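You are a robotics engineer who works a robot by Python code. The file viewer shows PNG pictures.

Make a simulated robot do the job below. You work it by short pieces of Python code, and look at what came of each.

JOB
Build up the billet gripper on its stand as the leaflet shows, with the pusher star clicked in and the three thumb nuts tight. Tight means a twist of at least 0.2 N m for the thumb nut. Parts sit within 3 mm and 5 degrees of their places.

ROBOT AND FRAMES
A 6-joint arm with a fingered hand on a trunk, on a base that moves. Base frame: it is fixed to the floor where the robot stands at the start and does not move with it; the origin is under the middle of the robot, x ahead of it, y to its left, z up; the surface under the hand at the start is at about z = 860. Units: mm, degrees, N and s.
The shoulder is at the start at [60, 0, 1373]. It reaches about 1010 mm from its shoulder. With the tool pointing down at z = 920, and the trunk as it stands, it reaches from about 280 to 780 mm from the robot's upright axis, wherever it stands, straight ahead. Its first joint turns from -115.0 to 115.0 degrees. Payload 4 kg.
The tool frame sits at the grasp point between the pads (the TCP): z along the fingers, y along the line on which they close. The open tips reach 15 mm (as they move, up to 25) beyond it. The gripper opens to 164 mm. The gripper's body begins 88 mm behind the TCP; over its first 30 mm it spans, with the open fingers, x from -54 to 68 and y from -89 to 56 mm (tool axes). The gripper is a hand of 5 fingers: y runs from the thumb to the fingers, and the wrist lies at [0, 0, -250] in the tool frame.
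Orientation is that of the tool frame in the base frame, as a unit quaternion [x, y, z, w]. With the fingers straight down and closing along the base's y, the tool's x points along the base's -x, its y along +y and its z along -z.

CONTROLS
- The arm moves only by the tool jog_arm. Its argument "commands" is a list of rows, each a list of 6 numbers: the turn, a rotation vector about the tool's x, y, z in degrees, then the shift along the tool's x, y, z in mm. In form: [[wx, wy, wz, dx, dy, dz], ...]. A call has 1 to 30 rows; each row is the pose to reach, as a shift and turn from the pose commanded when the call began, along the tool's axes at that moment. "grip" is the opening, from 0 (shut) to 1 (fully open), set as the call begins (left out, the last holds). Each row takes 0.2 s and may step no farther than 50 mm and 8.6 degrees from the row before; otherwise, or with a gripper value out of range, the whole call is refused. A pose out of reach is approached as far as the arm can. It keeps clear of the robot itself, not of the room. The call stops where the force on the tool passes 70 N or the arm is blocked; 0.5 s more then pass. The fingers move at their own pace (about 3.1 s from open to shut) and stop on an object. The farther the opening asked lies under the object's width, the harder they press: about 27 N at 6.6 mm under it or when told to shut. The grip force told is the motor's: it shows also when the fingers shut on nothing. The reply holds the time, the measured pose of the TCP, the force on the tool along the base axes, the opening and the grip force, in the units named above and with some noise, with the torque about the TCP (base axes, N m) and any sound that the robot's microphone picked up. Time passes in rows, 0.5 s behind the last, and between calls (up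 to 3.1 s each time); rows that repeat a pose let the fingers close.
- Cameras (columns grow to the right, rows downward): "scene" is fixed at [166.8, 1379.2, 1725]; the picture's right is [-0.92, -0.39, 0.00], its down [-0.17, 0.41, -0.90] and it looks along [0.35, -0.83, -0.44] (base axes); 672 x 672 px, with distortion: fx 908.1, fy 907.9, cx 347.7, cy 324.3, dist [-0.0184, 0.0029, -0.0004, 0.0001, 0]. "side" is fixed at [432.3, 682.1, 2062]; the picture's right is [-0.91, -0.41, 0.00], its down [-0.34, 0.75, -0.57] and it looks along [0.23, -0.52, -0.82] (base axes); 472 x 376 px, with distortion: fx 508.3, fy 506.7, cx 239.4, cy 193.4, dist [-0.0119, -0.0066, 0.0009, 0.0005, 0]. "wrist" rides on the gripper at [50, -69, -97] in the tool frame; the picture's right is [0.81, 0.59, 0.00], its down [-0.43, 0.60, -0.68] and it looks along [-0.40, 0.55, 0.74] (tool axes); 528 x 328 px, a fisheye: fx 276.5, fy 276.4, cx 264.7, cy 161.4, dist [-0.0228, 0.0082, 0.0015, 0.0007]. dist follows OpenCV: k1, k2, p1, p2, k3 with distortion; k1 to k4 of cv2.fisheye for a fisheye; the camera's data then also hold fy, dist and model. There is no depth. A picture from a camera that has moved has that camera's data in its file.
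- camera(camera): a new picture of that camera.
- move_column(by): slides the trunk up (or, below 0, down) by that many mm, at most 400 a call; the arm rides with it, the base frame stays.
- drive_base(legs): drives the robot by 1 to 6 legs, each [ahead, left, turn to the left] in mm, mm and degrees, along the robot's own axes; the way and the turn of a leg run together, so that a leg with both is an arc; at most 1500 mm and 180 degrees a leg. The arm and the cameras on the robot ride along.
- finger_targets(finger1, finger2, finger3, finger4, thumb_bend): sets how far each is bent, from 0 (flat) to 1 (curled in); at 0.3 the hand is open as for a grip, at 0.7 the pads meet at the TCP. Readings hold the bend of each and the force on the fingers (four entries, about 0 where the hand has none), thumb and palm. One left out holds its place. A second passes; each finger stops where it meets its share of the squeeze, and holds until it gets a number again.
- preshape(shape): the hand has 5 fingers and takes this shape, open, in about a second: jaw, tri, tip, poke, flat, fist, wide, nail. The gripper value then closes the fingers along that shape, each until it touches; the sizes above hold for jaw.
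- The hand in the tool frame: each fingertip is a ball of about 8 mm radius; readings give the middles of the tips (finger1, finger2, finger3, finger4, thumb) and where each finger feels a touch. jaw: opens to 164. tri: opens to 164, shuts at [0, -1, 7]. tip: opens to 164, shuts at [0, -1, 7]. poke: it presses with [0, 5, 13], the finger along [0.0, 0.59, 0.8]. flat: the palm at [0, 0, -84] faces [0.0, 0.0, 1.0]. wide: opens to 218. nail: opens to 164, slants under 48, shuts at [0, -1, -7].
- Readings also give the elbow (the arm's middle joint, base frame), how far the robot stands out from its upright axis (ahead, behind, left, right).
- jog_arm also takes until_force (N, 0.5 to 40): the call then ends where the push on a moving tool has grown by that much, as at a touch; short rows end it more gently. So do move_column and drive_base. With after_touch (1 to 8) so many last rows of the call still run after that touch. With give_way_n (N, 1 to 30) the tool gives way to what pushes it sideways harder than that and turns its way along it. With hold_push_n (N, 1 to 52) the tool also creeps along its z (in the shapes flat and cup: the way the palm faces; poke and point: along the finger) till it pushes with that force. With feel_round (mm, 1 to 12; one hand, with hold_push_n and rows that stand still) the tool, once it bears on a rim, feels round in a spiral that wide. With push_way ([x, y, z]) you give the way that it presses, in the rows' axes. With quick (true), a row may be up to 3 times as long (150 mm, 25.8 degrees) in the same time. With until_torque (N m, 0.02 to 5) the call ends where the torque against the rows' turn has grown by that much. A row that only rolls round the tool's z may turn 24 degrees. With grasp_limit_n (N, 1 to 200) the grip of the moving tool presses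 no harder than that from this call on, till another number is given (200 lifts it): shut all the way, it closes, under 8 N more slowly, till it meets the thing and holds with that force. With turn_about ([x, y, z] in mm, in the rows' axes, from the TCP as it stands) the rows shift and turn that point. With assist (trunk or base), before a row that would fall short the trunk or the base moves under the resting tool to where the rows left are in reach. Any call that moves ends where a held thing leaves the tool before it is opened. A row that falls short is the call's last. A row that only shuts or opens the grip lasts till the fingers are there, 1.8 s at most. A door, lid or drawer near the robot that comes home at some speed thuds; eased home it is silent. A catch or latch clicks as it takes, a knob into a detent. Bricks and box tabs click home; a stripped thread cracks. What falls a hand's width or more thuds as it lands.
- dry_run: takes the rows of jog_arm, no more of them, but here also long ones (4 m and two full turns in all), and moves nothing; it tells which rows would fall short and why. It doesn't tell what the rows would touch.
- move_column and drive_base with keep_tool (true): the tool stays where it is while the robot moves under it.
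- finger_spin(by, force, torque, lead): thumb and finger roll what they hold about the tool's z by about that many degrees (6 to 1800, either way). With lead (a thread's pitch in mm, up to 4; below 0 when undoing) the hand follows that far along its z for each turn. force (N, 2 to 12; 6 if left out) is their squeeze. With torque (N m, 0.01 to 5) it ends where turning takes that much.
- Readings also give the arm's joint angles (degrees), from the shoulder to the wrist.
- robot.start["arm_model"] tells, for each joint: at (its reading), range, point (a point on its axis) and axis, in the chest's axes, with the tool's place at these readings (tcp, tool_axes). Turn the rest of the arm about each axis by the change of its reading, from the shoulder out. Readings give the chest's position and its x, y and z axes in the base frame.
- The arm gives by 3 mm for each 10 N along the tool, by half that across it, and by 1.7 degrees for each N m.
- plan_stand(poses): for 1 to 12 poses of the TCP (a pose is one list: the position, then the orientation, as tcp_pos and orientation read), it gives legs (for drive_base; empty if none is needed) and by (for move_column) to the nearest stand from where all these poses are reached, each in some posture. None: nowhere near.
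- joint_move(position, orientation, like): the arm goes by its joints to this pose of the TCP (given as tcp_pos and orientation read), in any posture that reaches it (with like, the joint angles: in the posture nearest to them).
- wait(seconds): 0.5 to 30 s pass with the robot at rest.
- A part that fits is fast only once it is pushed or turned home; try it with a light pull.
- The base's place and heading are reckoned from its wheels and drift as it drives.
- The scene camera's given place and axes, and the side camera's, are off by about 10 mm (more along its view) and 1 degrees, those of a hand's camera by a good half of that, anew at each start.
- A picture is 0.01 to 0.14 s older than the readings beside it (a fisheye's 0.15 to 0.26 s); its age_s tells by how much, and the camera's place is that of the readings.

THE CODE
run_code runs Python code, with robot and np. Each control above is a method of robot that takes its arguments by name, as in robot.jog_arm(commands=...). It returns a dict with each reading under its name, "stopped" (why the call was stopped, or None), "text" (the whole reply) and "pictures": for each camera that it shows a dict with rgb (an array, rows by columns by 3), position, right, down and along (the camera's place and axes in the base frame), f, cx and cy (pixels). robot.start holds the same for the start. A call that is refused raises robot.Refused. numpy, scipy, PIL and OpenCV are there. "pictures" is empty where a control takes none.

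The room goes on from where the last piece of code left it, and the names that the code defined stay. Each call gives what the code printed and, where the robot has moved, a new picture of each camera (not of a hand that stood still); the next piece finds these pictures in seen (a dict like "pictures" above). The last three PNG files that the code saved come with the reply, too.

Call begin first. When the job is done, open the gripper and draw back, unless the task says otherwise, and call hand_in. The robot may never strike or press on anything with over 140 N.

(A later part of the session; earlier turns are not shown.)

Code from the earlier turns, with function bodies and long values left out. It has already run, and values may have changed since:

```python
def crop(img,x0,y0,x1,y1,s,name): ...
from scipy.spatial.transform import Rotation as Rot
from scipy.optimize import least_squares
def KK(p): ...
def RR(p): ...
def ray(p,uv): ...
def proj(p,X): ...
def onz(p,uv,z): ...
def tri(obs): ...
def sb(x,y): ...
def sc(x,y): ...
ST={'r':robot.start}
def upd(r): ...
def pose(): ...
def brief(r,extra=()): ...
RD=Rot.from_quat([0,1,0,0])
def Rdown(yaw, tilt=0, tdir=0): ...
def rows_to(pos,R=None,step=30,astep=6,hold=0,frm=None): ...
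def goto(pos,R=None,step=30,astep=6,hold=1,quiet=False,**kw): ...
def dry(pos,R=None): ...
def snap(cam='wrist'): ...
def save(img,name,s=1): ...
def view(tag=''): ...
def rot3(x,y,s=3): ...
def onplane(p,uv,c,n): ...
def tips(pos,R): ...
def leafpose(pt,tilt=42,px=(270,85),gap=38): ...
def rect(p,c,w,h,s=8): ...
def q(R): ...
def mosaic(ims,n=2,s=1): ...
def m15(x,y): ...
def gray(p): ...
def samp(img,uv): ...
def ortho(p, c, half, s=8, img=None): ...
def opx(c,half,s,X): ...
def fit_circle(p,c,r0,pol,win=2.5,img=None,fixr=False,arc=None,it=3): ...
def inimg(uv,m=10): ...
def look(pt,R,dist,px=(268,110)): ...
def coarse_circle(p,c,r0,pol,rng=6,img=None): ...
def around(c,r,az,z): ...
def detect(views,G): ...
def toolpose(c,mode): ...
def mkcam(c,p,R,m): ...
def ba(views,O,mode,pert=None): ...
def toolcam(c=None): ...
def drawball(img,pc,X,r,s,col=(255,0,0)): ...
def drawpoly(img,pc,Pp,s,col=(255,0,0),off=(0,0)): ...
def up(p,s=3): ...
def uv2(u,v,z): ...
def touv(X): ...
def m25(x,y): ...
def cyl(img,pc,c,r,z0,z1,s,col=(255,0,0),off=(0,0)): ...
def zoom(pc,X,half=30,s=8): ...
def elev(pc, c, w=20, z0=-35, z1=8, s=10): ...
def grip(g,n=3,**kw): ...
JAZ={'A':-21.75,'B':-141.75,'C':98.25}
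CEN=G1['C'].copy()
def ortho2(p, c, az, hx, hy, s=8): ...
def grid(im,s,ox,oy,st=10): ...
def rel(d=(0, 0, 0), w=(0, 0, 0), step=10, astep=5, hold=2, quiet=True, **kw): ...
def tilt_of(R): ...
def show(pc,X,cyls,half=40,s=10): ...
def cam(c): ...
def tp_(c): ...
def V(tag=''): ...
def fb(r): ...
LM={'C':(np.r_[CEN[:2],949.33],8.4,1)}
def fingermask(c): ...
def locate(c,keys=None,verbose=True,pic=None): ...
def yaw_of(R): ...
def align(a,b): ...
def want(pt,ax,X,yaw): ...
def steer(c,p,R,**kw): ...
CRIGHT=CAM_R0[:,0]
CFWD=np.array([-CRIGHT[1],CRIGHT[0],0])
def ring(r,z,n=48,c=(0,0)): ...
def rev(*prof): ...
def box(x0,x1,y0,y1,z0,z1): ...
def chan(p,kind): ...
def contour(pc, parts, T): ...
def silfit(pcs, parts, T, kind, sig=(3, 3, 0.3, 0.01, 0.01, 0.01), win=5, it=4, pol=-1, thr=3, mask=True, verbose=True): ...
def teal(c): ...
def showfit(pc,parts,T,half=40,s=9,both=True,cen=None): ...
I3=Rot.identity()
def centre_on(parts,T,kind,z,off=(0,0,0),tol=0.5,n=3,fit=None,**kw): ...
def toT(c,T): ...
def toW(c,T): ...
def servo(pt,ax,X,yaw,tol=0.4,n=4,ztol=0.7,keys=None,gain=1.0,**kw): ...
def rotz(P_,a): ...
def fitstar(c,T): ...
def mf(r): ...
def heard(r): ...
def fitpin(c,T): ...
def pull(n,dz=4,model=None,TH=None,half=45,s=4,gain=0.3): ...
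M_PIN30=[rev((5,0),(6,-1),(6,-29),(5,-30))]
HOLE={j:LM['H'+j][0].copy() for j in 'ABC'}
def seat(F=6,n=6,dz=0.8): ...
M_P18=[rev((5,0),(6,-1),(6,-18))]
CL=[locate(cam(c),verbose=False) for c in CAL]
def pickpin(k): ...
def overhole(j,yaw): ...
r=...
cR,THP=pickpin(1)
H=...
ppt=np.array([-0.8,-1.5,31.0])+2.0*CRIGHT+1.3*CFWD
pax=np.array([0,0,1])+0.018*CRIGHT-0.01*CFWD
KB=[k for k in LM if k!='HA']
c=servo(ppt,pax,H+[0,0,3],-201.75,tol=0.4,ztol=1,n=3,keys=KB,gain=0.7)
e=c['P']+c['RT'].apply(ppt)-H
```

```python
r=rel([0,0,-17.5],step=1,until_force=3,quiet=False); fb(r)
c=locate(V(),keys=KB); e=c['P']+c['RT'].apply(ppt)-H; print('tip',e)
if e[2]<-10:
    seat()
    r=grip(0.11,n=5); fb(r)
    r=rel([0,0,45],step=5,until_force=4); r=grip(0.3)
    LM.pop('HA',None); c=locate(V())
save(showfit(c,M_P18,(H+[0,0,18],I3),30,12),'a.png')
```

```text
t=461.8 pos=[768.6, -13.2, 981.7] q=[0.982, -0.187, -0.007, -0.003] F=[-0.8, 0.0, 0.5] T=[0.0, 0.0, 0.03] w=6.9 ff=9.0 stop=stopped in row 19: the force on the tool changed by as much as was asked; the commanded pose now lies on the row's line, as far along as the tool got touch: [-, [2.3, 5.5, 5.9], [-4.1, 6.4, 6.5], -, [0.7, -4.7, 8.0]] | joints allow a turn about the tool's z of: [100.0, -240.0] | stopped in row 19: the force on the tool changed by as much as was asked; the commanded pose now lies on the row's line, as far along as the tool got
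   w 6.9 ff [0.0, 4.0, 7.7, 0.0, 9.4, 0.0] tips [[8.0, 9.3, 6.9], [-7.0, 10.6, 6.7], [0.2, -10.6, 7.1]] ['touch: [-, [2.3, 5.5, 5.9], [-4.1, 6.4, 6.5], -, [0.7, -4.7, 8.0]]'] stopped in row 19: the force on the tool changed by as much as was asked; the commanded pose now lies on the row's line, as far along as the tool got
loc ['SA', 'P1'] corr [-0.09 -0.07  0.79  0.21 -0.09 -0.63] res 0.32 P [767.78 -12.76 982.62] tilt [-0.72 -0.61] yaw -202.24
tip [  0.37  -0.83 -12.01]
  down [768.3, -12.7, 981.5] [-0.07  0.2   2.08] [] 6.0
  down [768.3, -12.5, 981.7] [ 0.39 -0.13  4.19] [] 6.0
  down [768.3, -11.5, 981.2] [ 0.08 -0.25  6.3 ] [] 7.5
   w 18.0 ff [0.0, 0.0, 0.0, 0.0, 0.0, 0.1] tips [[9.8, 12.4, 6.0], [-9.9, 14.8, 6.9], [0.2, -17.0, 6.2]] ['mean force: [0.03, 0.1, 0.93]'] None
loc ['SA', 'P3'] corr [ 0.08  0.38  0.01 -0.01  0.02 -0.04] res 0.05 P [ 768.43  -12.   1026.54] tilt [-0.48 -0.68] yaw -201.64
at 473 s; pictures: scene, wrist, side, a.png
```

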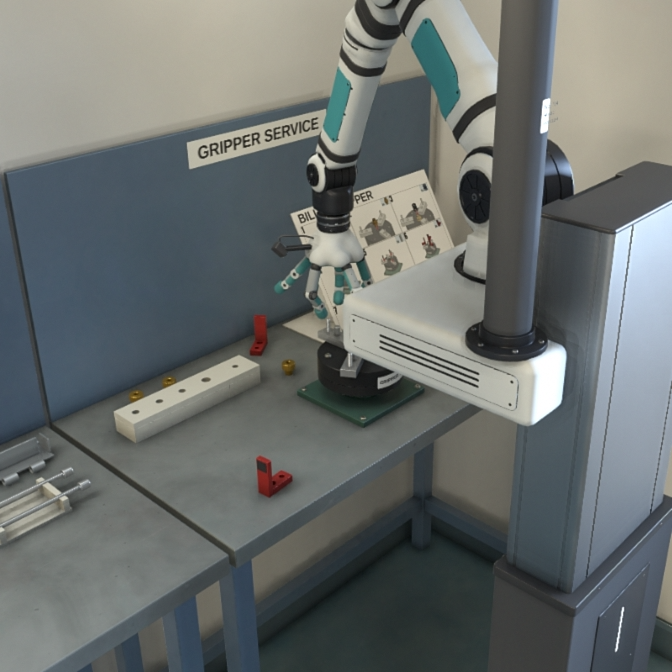

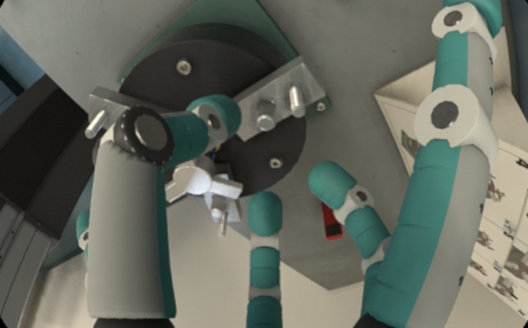

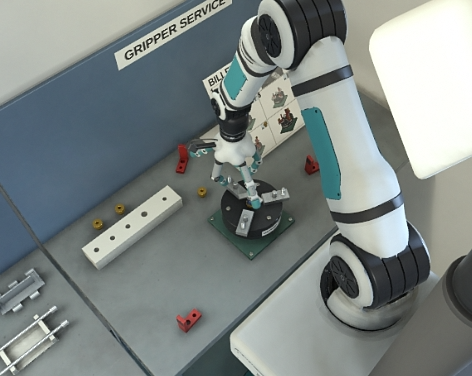

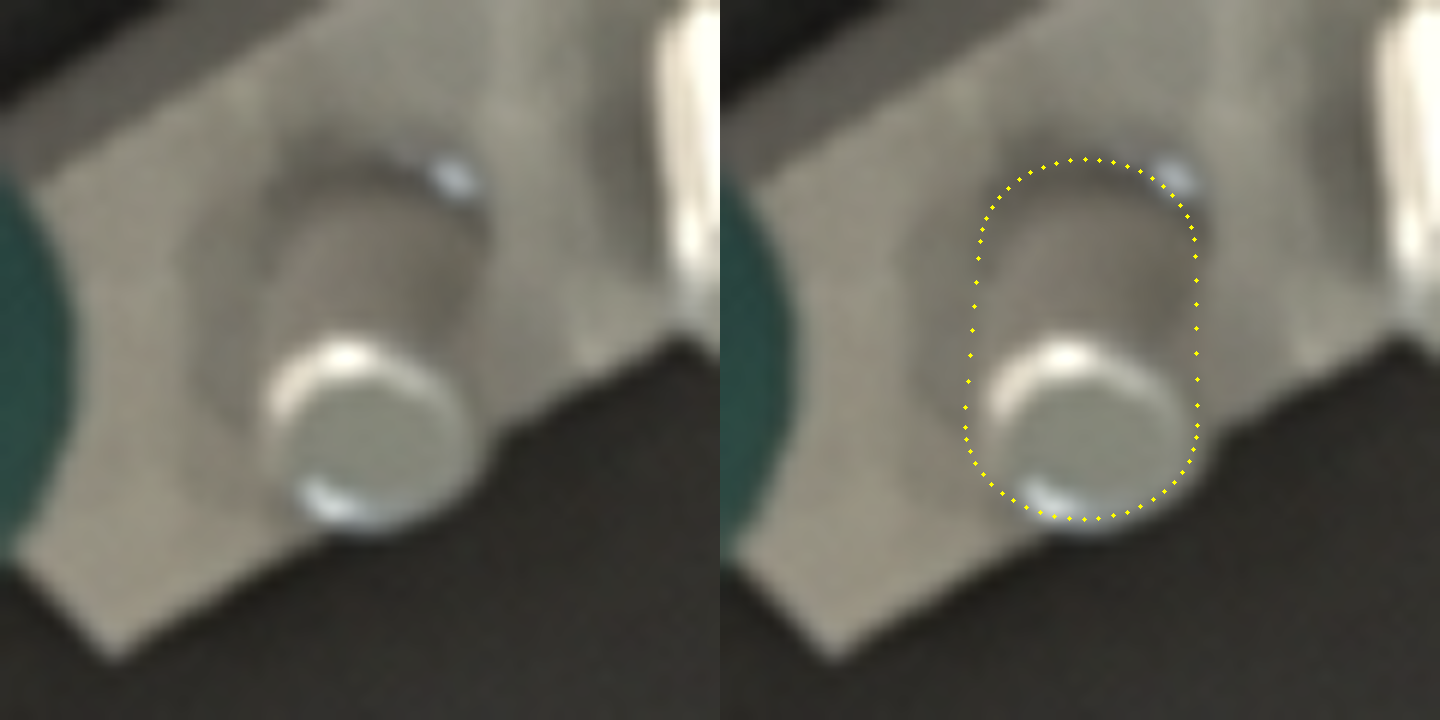

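```python
goto([768,-12,1080],step=20,quiet=True)
F1=np.array([735,322,890.])
goto([745,300,1060],Rdown(-150),astep=8,quiet=True,grip=0.6)
FV=[]
for yaw in (-150,-70,20):
    r=goto([F1[0]+15,F1[1],985],Rdown(yaw),astep=8,step=20,hold=2,quiet=True); print(r['joint angles'])
    FV.append(V('f1'))
save(mosaic([up(c,2)[0:500,280:800] for c in FV],3),'a.png')
```

```text
[-27.5, 38.2, 0.0, 132.0, 1.0, 9.8, 65.3]
[-27.0, 38.0, 0.0, 132.1, 0.5, 9.4, -14.6]
[-27.3, 37.9, 0.0, 132.0, 0.5, 10.1, -104.0]
at 483 s; pictures: scene, wrist, side, a.png
```

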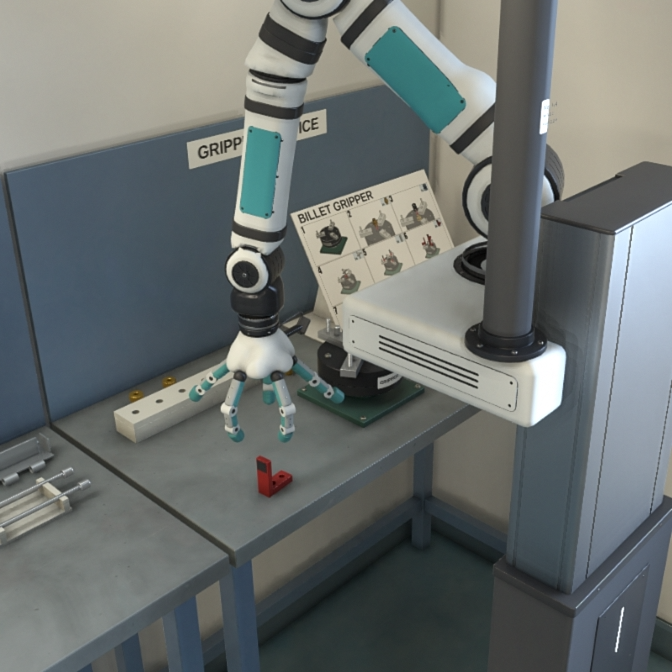

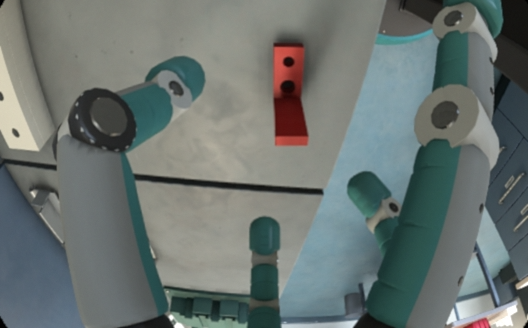

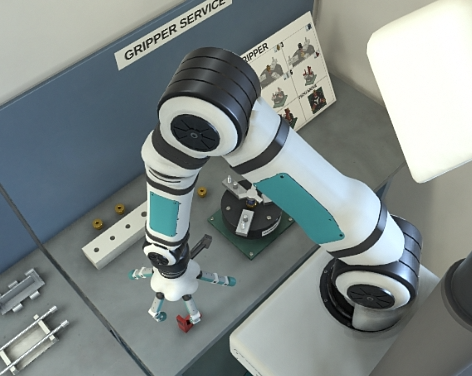

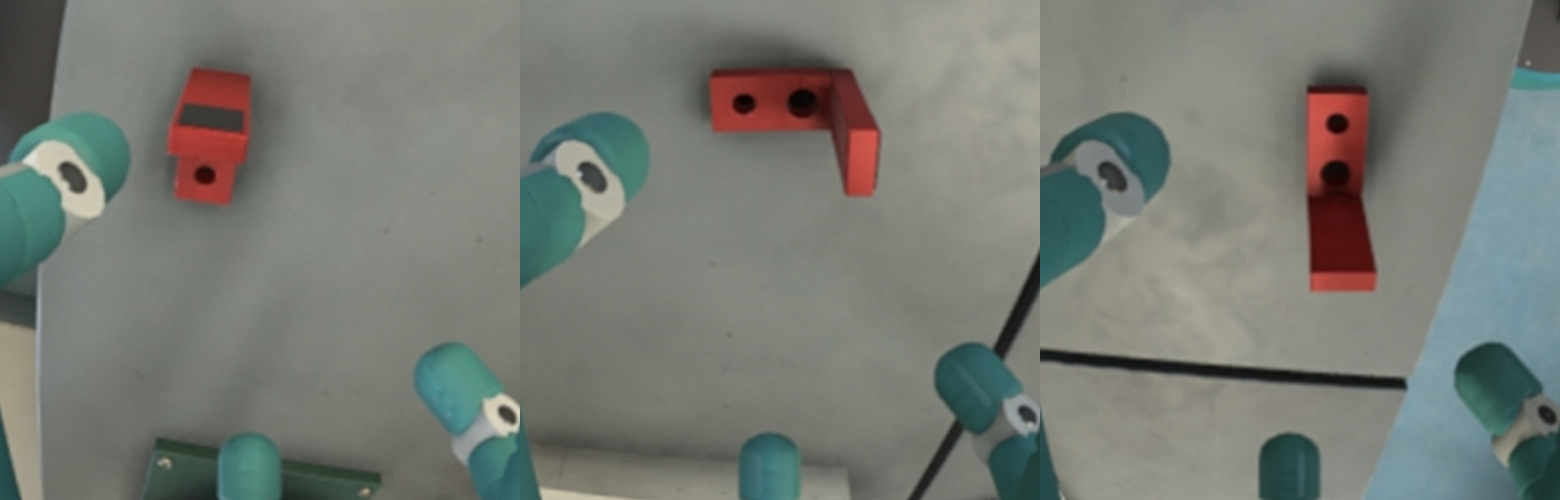

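```python
r=upd(robot.move_column(by=-170,keep_tool=True)); brief(r,['joint angles','chest position'])
def mm(x,y): return ((x%520+280+.5)/2-.5,(y+.5)/2-.5)
O={'hs':[(205,175),(744,103),(1338,123)],'hp':[None,(802,102),(1336,173)],
'footL':[(175,200),(712,80),(1366,93)],'footR':[(230,205),(712,131),(1309,93)],
'topInL':[(170,153),(848,131),(1375,272)],'topInR':[(245,161),(846,194),(1311,272)],'topOutL':[(171,126),(877,129),(1375,289)],'topOutR':[(246,135),(874,194),(1312,290)]}
Q={}
for k,l in O.items():
    x,e=tri([(c,mm(*u)) for c,u in zip(FV,l) if u]);Q[k]=x;print(k,x,e)
ax=Q['hs']-Q['hp']; az=np.degrees(np.arctan2(ax[1],ax[0])); print(az,np.linalg.norm(ax))
ax=(Q['footL']+Q['footR'])/2-(Q['topOutL']+Q['topOutR'])/2; az=np.degrees(np.arctan2(ax[1],ax[0])); print(az)
for k in Q: print(k,rotz(Q[k]-np.r_[Q['hp'][:2],860.7],-az))
save(mosaic([grid(ortho2(c,Q['hp'],az,45,25,8),8,360,200) for c in FV[1:]]+[grid(ortho2(c,np.r_[Q['hp'][:2],Q['topInL'][2]],az,45,25,8),8,360,200) for c in FV[1:]],2),'a.png')
```

```text
t=486.4 pos=[749.6, 321.7, 985.6] q=[-0.173, 0.985, 0.0, -0.001] F=[-0.1, -0.5, -0.6] T=[0.01, 0.02, -0.04] w=97.8 ff=0.0 stop=None joint angles=[-27.4, 8.9, 0.0, 136.1, 0.1, 35.1, -103.5] chest position=[338.4, 302.6, 1202.5] 
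hs [727.6  315.2  872.18] [array([-0.4, -0. ]), array([-0.7, -0.7]), array([-1. ,  0.7])]
hp [733.35 337.21 872.36] [array([-0.5, -0.6]), array([-0.5,  0.5])]
footL [713.81 305.56 873.27] [array([ 0.3, -0.5]), array([-2.1, -0.9]), array([-0.7,  1.5])]
footR [735.74 299.45 872.19] [array([-0.9, -0. ]), array([-0.4, -0.5]), array([-1.6,  0.6])]
topInL [726.2  350.97 925.93] [array([-0.5,  0.3]), array([-0.1, -0.8]), array([-1. ,  0.4])]
topInR [748.3  345.61 925.17] [array([-0.9, -0.2]), array([-0.5, -0.4]), array([-1.1,  0.5])]
topOutL [727.82 359.58 925.01] [array([-0.6,  0.2]), array([-0.4, -1. ]), array([-1.1,  0.6])]
topOutR [749.99 354.22 925.11] [array([-0.1, -0.1]), array([-1., -1.]), array([-0.8,  1. ])]
-104.64280233752083 22.749387336163814
-104.56020592300678
hs [22.75 -0.03 11.48]
hp [ 0.    0.   11.66]
footL [ 35.54 -10.95  12.57]
footR [35.94 11.8  11.49]
topInL [-11.52 -10.38  65.23]
topInR [-11.89  12.36  64.47]
topOutL [-20.26 -10.98  64.31]
topOutR [-20.65  11.83  64.41]
at 486 s; pictures: scene, wrist, side, a.png
```

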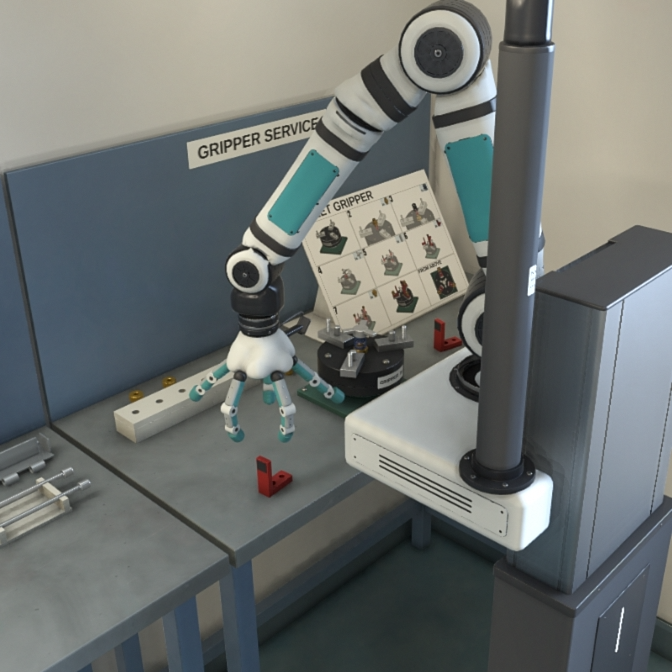

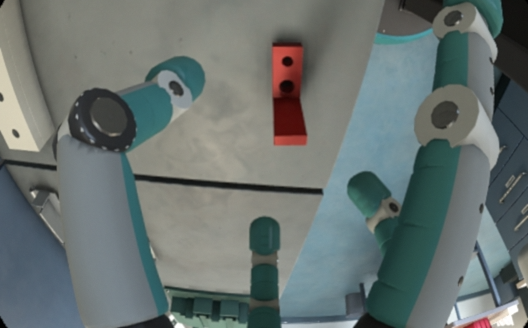

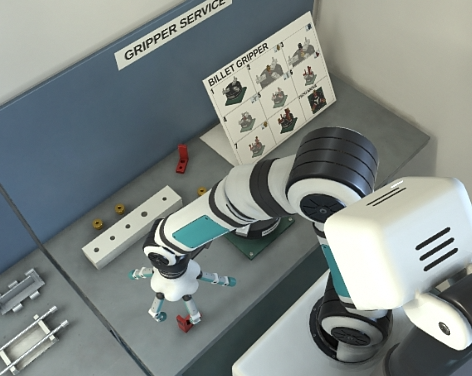

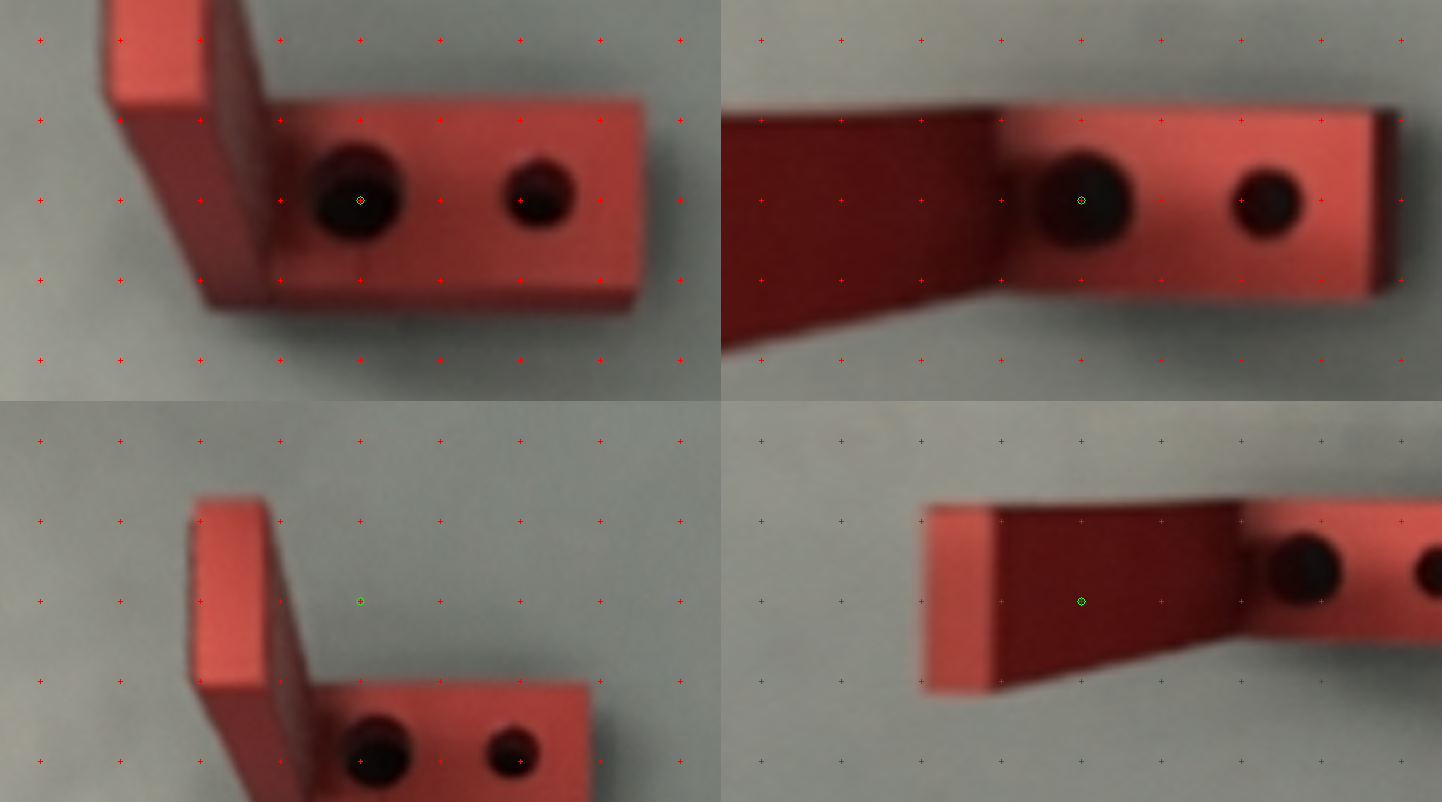

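```python
def finmodel(x0=-20.5,x1=-11.5,x2=36,w=11.8,t=12,h=64.7): return [box(x0,x2,-w,w,0,t),box(x0,x1,-w,w,0,h)]
M_FIN=finmodel()
def Rz(a): return Rot.from_euler('z',a,degrees=True)
def azim(R): x=R.apply([1,0,0]); return np.degrees(np.arctan2(x[1],x[0]))
TF=(np.array([733.35,337.2,860.7]),Rz(-104.6))
UP=np.array([-16,0,0.])
g=TF[0]+TF[1].apply(UP)
goto([g[0],g[1],985],Rdown(-14.6),grip=0.25,quiet=True)
goto([g[0],g[1],950],Rdown(-14.6),step=10,hold=2,quiet=True)
c=V()
def fitfin(c,T,sig=(3,3,0.7,.01,.01,3),verbose=True): return silfit([c],M_FIN,T,'red',sig=sig,verbose=verbose)
TF=fitfin(c,TF); print(TF[0],azim(TF[1]))
for x_,r0 in ((0,6.2),(23,4.5)):
    x,r_,e=fit_circle(c,TF[0]+TF[1].apply([x_,0,12]),r0,1,win=1.5,img=c['rgb'][...,0].astype(np.float32)); print(TF[1].inv().apply(x-TF[0]),r_,e)
save(showfit(c,M_FIN,TF,65,6),'a.png')
```

```text
fit [ 1.55  1.24 -2.89 -0.    0.   -0.78] n 172 med 0.18 mad 0.38
[734.9  338.44 857.81] -105.37976789830705
[ 0.6  -0.26 12.  ] 6.303689857957804 0.08530140817095866
[23.59 -0.2  12.  ] 4.547345600860454 0.04820587014464506
at 490 s; pictures: scene, wrist, side, a.png
```

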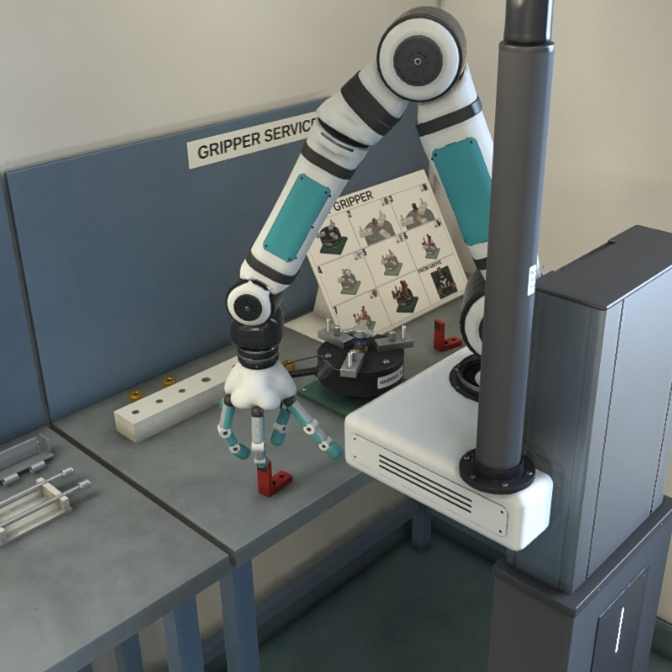

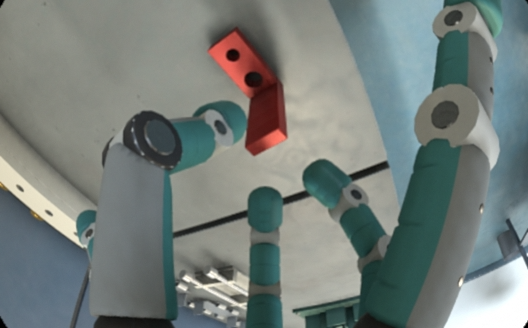

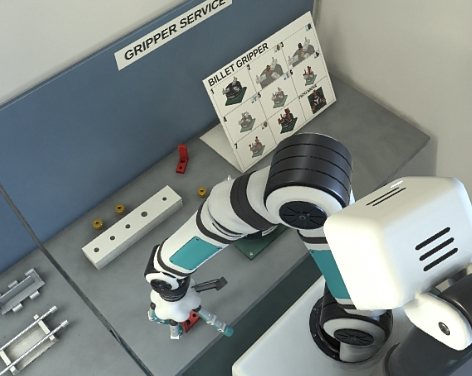

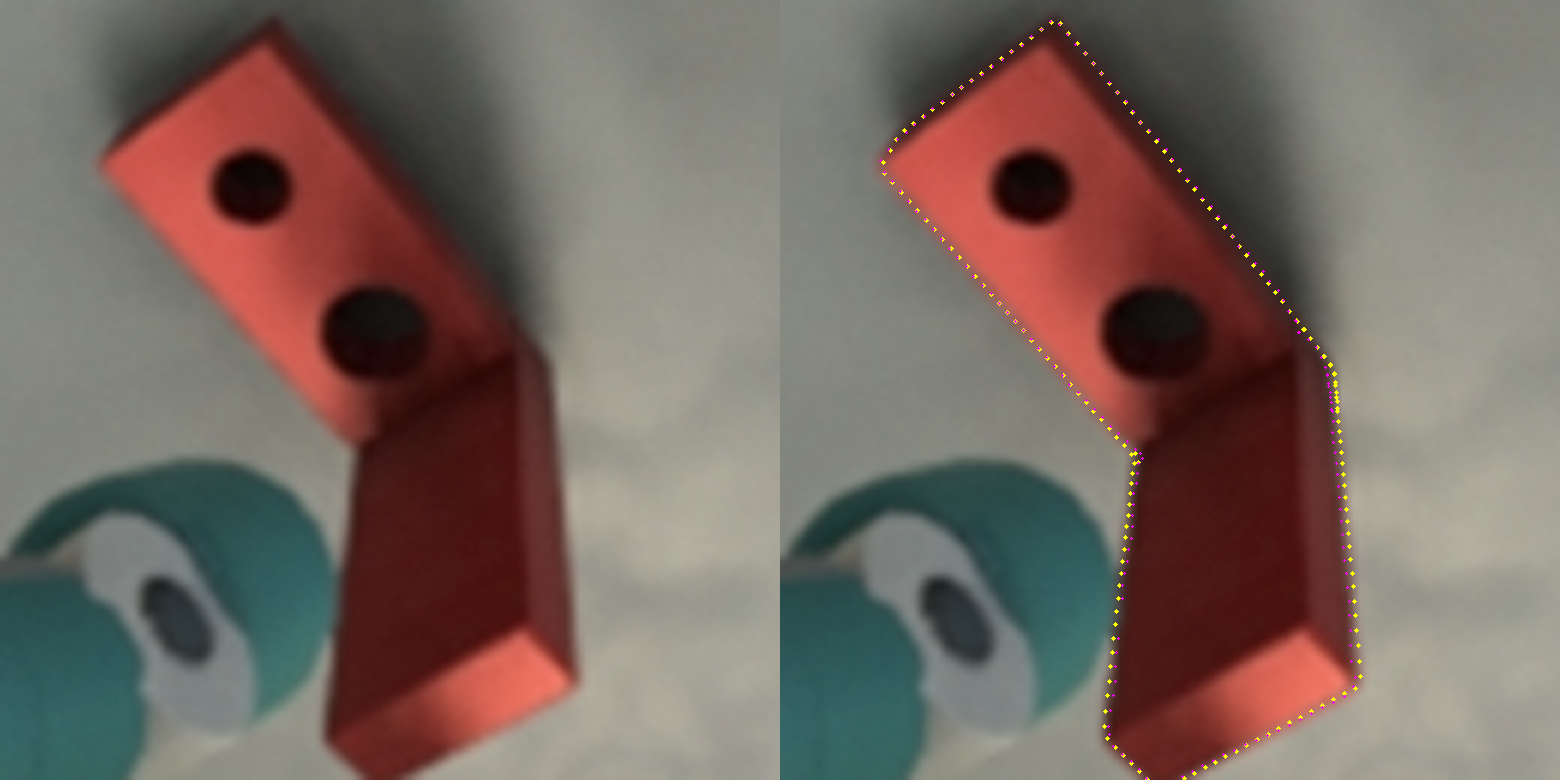

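```python
def holeobs(pc,T,t,hx=(0,23),rr=(6.3,4.5)):
    out=[]
    for x_,r0 in zip(hx,rr):
        X=T[0]+T[1].apply([x_,0,t])
        if abs(T[1].apply([0,0,1])[2])<0.9: raise ValueError
        x,r_,e=fit_circle(pc,X,r0,1,win=1.8,img=pc['rgb'][...,0].astype(np.float32))
        if e<0.16 and abs(r_-r0)<0.5: out.append((x_,proj(pc,x)))
    return out
VS4=FV+[c]; dims=np.array([-20.5,-11.5,36,11.8,12,64.7]); T4=[]
for v in VS4: T4.append(silfit([v],M_FIN,(np.array([734,337.8,860]),Rz(-105)),'red',sig=(3,3,1,.01,.01,3)))
HO=[holeobs(v,t,11.5) for v,t in zip(VS4,T4)]; print([len(h) for h in HO])
for rep in range(3):
    ED=[]
    for v,t in zip(VS4,T4):
        silfit([v],finmodel(*dims),t,'red',sig=(.01,.01,.01,.01,.01,.01),it=1,win=3,verbose=False); ED.append(ST['edges'][0])
    d0=dims.copy()
    def warp(X,d):
        return np.c_[np.interp(X[:,0],d0[:3],d[:3]),X[:,1]*d[3]/d0[3],np.interp(X[:,2],[0,d0[4],d0[5]],[0,d[4],d[5]])]
    def f(x):
        d=x[:6]; hs=x[6]; res=[]
        for i,(v,(pc,X,E,N),ho) in enumerate(zip(VS4,ED,HO)):
            p=x[7:10]+x[11+3*i:14+3*i]; R=Rz(x[10])
            res.append(((proj(v,p+R.apply(warp(X,d)))-E)*N).sum(1)/0.7)
            for x_,u in ho: res.append((proj(v,p+R.apply([hs if x_ else 0,0,d[4]]))-u)/0.15)
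        return np.r_[np.concatenate(res),x[11:]/0.8,(x[9]-860.3)/1]
    s=least_squares(f,np.r_[dims,23,734,337.8,860.3,-105,np.zeros(12)],loss='soft_l1')
    dims=s.x[:6]; T4=[(s.x[7:10]+s.x[11+3*i:14+3*i],Rz(s.x[10])) for i in range(4)]; print(s.x[:11],s.x[11:])
# studs: overlay on calibrated views
ims=[]
for j,i in (('A',2),('A',4),('B',13),('B',10),('C',1),('C',10),('A',8),('C',6)):
    ims.append(grid(ortho2(CL[i],around(CEN,83,JAZ[j],989.6),JAZ[j],10,10,18),18,180,180,5))
save(mosaic(ims,4),'a.png')
```

```text
fit [-0.16 -1.4  -0.73  0.   -0.   -0.24] n 124 med 0.01 mad 0.26
fit [ 1.28 -0.26 -0.73 -0.    0.    0.04] n 147 med 0.26 mad 0.48
fit [-0.34  1.81 -3.02  0.    0.   -0.11] n 142 med 0.22 mad 0.38
fit [ 1.12  0.69 -2.67 -0.    0.   -0.47] n 173 med 0.01 mad 0.26
[1, 2, 2, 2]
[ -19.95  -12.13   35.43   11.55   11.22   65.06   22.92  734.12  337.84  860.43 -105.21] [ 0.16  0.19  2.75  0.25 -0.45  1.28 -0.77  0.3  -1.43  0.16 -0.07 -1.21]
[ -19.9   -12.15   35.42   11.55   11.22   65.18   22.92  734.12  337.87  860.42 -105.24] [ 0.17  0.21  2.8   0.25 -0.47  1.28 -0.76  0.33 -1.55  0.15 -0.1  -1.17]
[ -19.89  -12.15   35.41   11.56   11.23   65.21   22.92  734.11  337.87  860.43 -105.24] [ 0.18  0.19  2.77  0.23 -0.46  1.37 -0.75  0.34 -1.59  0.16 -0.1  -1.19]
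at 490 s; pictures: a.png
```

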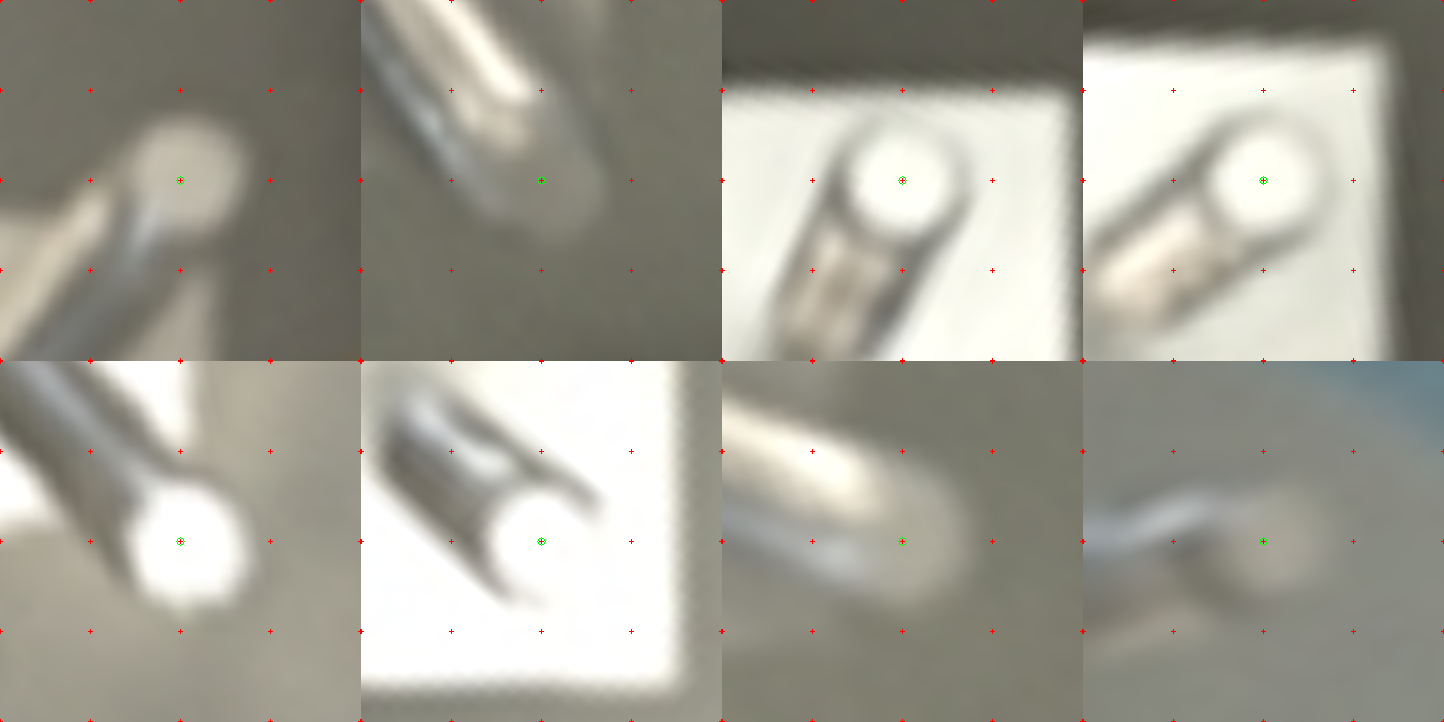

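```python
M_FIN=finmodel(*dims); TFOOT=11.25
STUD={j:around(CEN,83.1,JAZ[j],989.8) for j in 'ABC'}
def fitfin(pc,T,sig=(3,3,0.8,.01,.01,3),verbose=True,win=5):
    T=silfit([pc],M_FIN,T,'red',sig=sig,verbose=False,win=win); _,X,E,N=ST['edges'][0]
    ho=holeobs(pc,T,TFOOT); p0,R0=T; sg=np.array(sig,float)
    mk=lambda x:(p0+x[:3],Rot.from_rotvec(np.radians(x[3:]))*R0)
    def f(x):
        p,R=mk(x); return np.concatenate([((proj(pc,p+R.apply(X))-E)*N).sum(1)/0.8]+[(proj(pc,p+R.apply([x_,0,TFOOT]))-u)/0.15 for x_,u in ho]+[x/sg])
    s=least_squares(f,np.zeros(6),loss='soft_l1',x_scale=np.minimum(sg,1)); T=mk(s.x)
    if verbose: print('  fin',T[0],'az',round(azim(T[1]),2),'up',T[1].apply([0,0,1])[:2].round(3)*57.3,'n',len(X),'holes',len(ho),'mad',np.median(np.abs(s.fun[:len(X)]*0.8)).round(2))
    return T
def centre_fin(TF,z,n=3,tol=0.6):
    for i in range(n+1):
        c=V(); TF=fitfin(c,(np.r_[TF[0][:2],860.4],TF[1]),sig=(3,3,0.8,.01,.01,3))
        g=TF[0]+TF[1].apply(UP); d=g-(c['P']+c['RT'].apply([0,-1,0])); d[2]=z+(TF[0][2]-860.4)-c['P'][2]
        dy=(azim(TF[1])-270-yaw_of(c['RT'])+180)%360-180; print('  err',d,'dyaw',round(dy,2))
        if i==n or (np.linalg.norm(d[:2])<tol and abs(d[2])<1.5 and abs(dy)<0.8): break
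        r=rel(d*(1 if i==0 else 0.8),[0,0,dy if abs(dy)>0.5 else 0],step=4,until_force=3)
        if r['stopped']: break
    return c,TF
c,TF=centre_fin(T4[3],920)
save(showfit(c,M_FIN,TF,75,5.3),'a.png')
```

```text
fin [734.36 337.82 859.06] az -105.16 up [-0.  0.] n 174 holes 2 mad 0.34
  err [  1.13   2.22 -31.53] dyaw -0.42
  fin [734.57 338.78 859.32] az -105.47 up [0. 0.] n 185 holes 2 mad 0.33
  err [-1.56 -0.04  1.45] dyaw -0.74
  fin [734.39 338.3  861.22] az -105.4 up [0. 0.] n 184 holes 2 mad 0.37
  err [-0.19 -0.01  0.03] dyaw -0.11
at 493 s; pictures: scene, wrist, side, a.png
```

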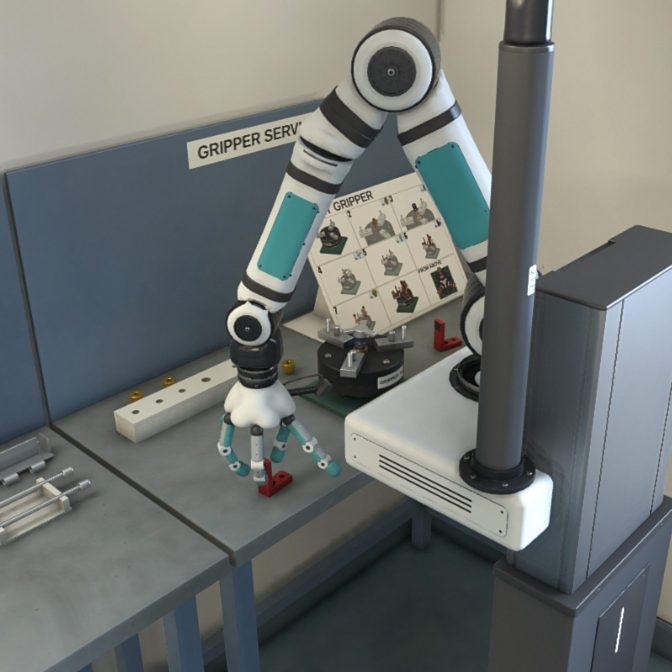

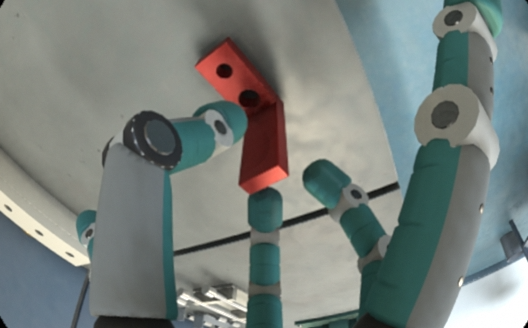

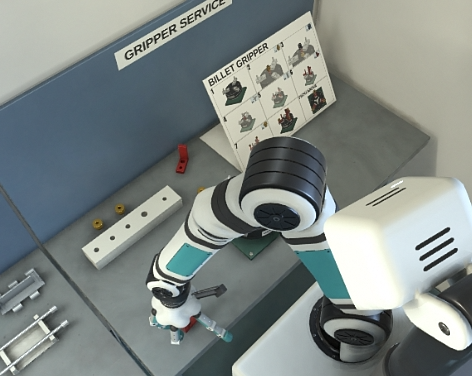

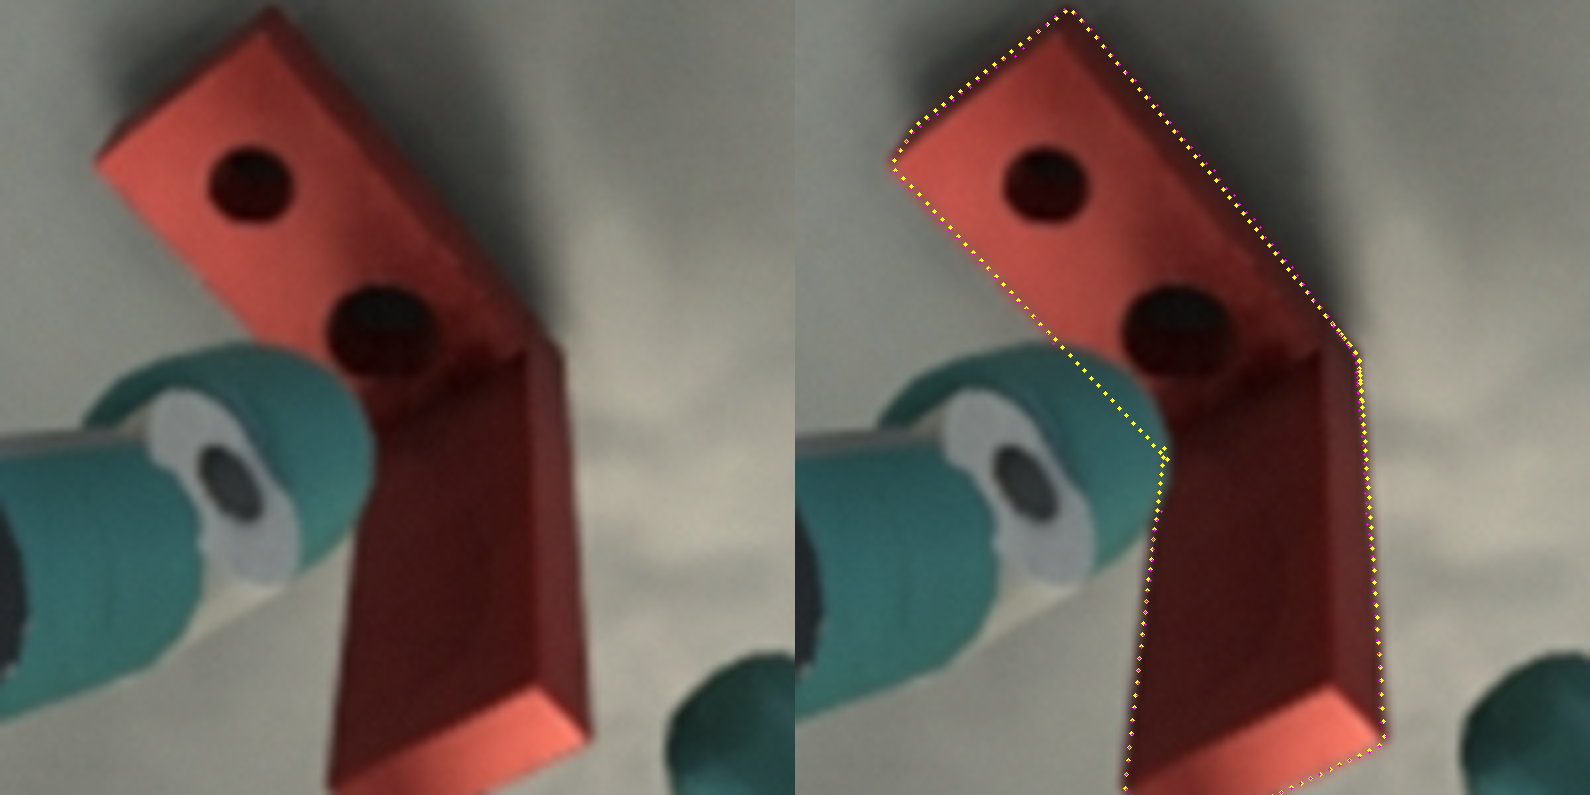

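```python
THF=toT(c,TF)
def inhand(THF,c=None,sig=(2,2,1.0,4,4,4),win=6):
    c=V() if c is None else c
    T=fitfin(c,toW(c,THF),sig=sig,win=win); TH=toT(c,T)
    print('  in hand',TH[0],'up',(TH[1].apply([0,0,-1])[:2]*57.3).round(1),'az',round(azim(TH[1]),1)); return c,T,TH
print(THF[0])
r=grip(0,n=12,grasp_limit_n=14); fb(r)
c,T,THF=inhand(THF)
r=rel([0,0,8],step=2); fb(r)
c,T,THF=inhand(THF)
save(showfit(c,M_FIN,T,75,5.3),'a.png')
```

```text
[  0.69 -16.88  59.61]
   w 6.6 ff [0.0, 7.3, 11.9, 0.1, 16.2, 0.1] tips [[7.3, 10.8, 6.6], [-5.9, 10.3, 6.4], [0.0, -10.9, 7.6]] ['mean force: [0.19, -0.03, -0.1]', 'touch: [-, [5.9, 5.3, 6.6], [-5.2, 4.9, 6.7], -, [0.0, -6.1, 6.9]]'] None
  fin [732.71 339.1  861.12] az -107.57 up [2.18 1.03] n 158 holes 2 mad 0.37
  in hand [  2.54 -16.55  59.6 ] up [ 2.3 -1.4] az -87.7
   w 6.7 ff [0.0, 7.3, 11.6, 0.1, 16.6, 0.0] tips [[7.3, 10.8, 6.6], [-5.9, 10.3, 6.4], [0.0, -10.9, 7.6]] ['mean force: [-0.4, 0.01, -0.41]', 'touch: [-, [5.7, 5.2, 6.0], [-4.3, 5.5, 6.8], -, [0.3, -6.3, 7.1]]'] None
  fin [731.95 339.41 866.76] az -108.12 up [ 2.46 -0.11] n 154 holes 2 mad 0.48
  in hand [  2.99 -15.67  60.  ] up [ 2.8 -0.4] az -87.1
at 498 s; pictures: scene, wrist, side, a.png
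```

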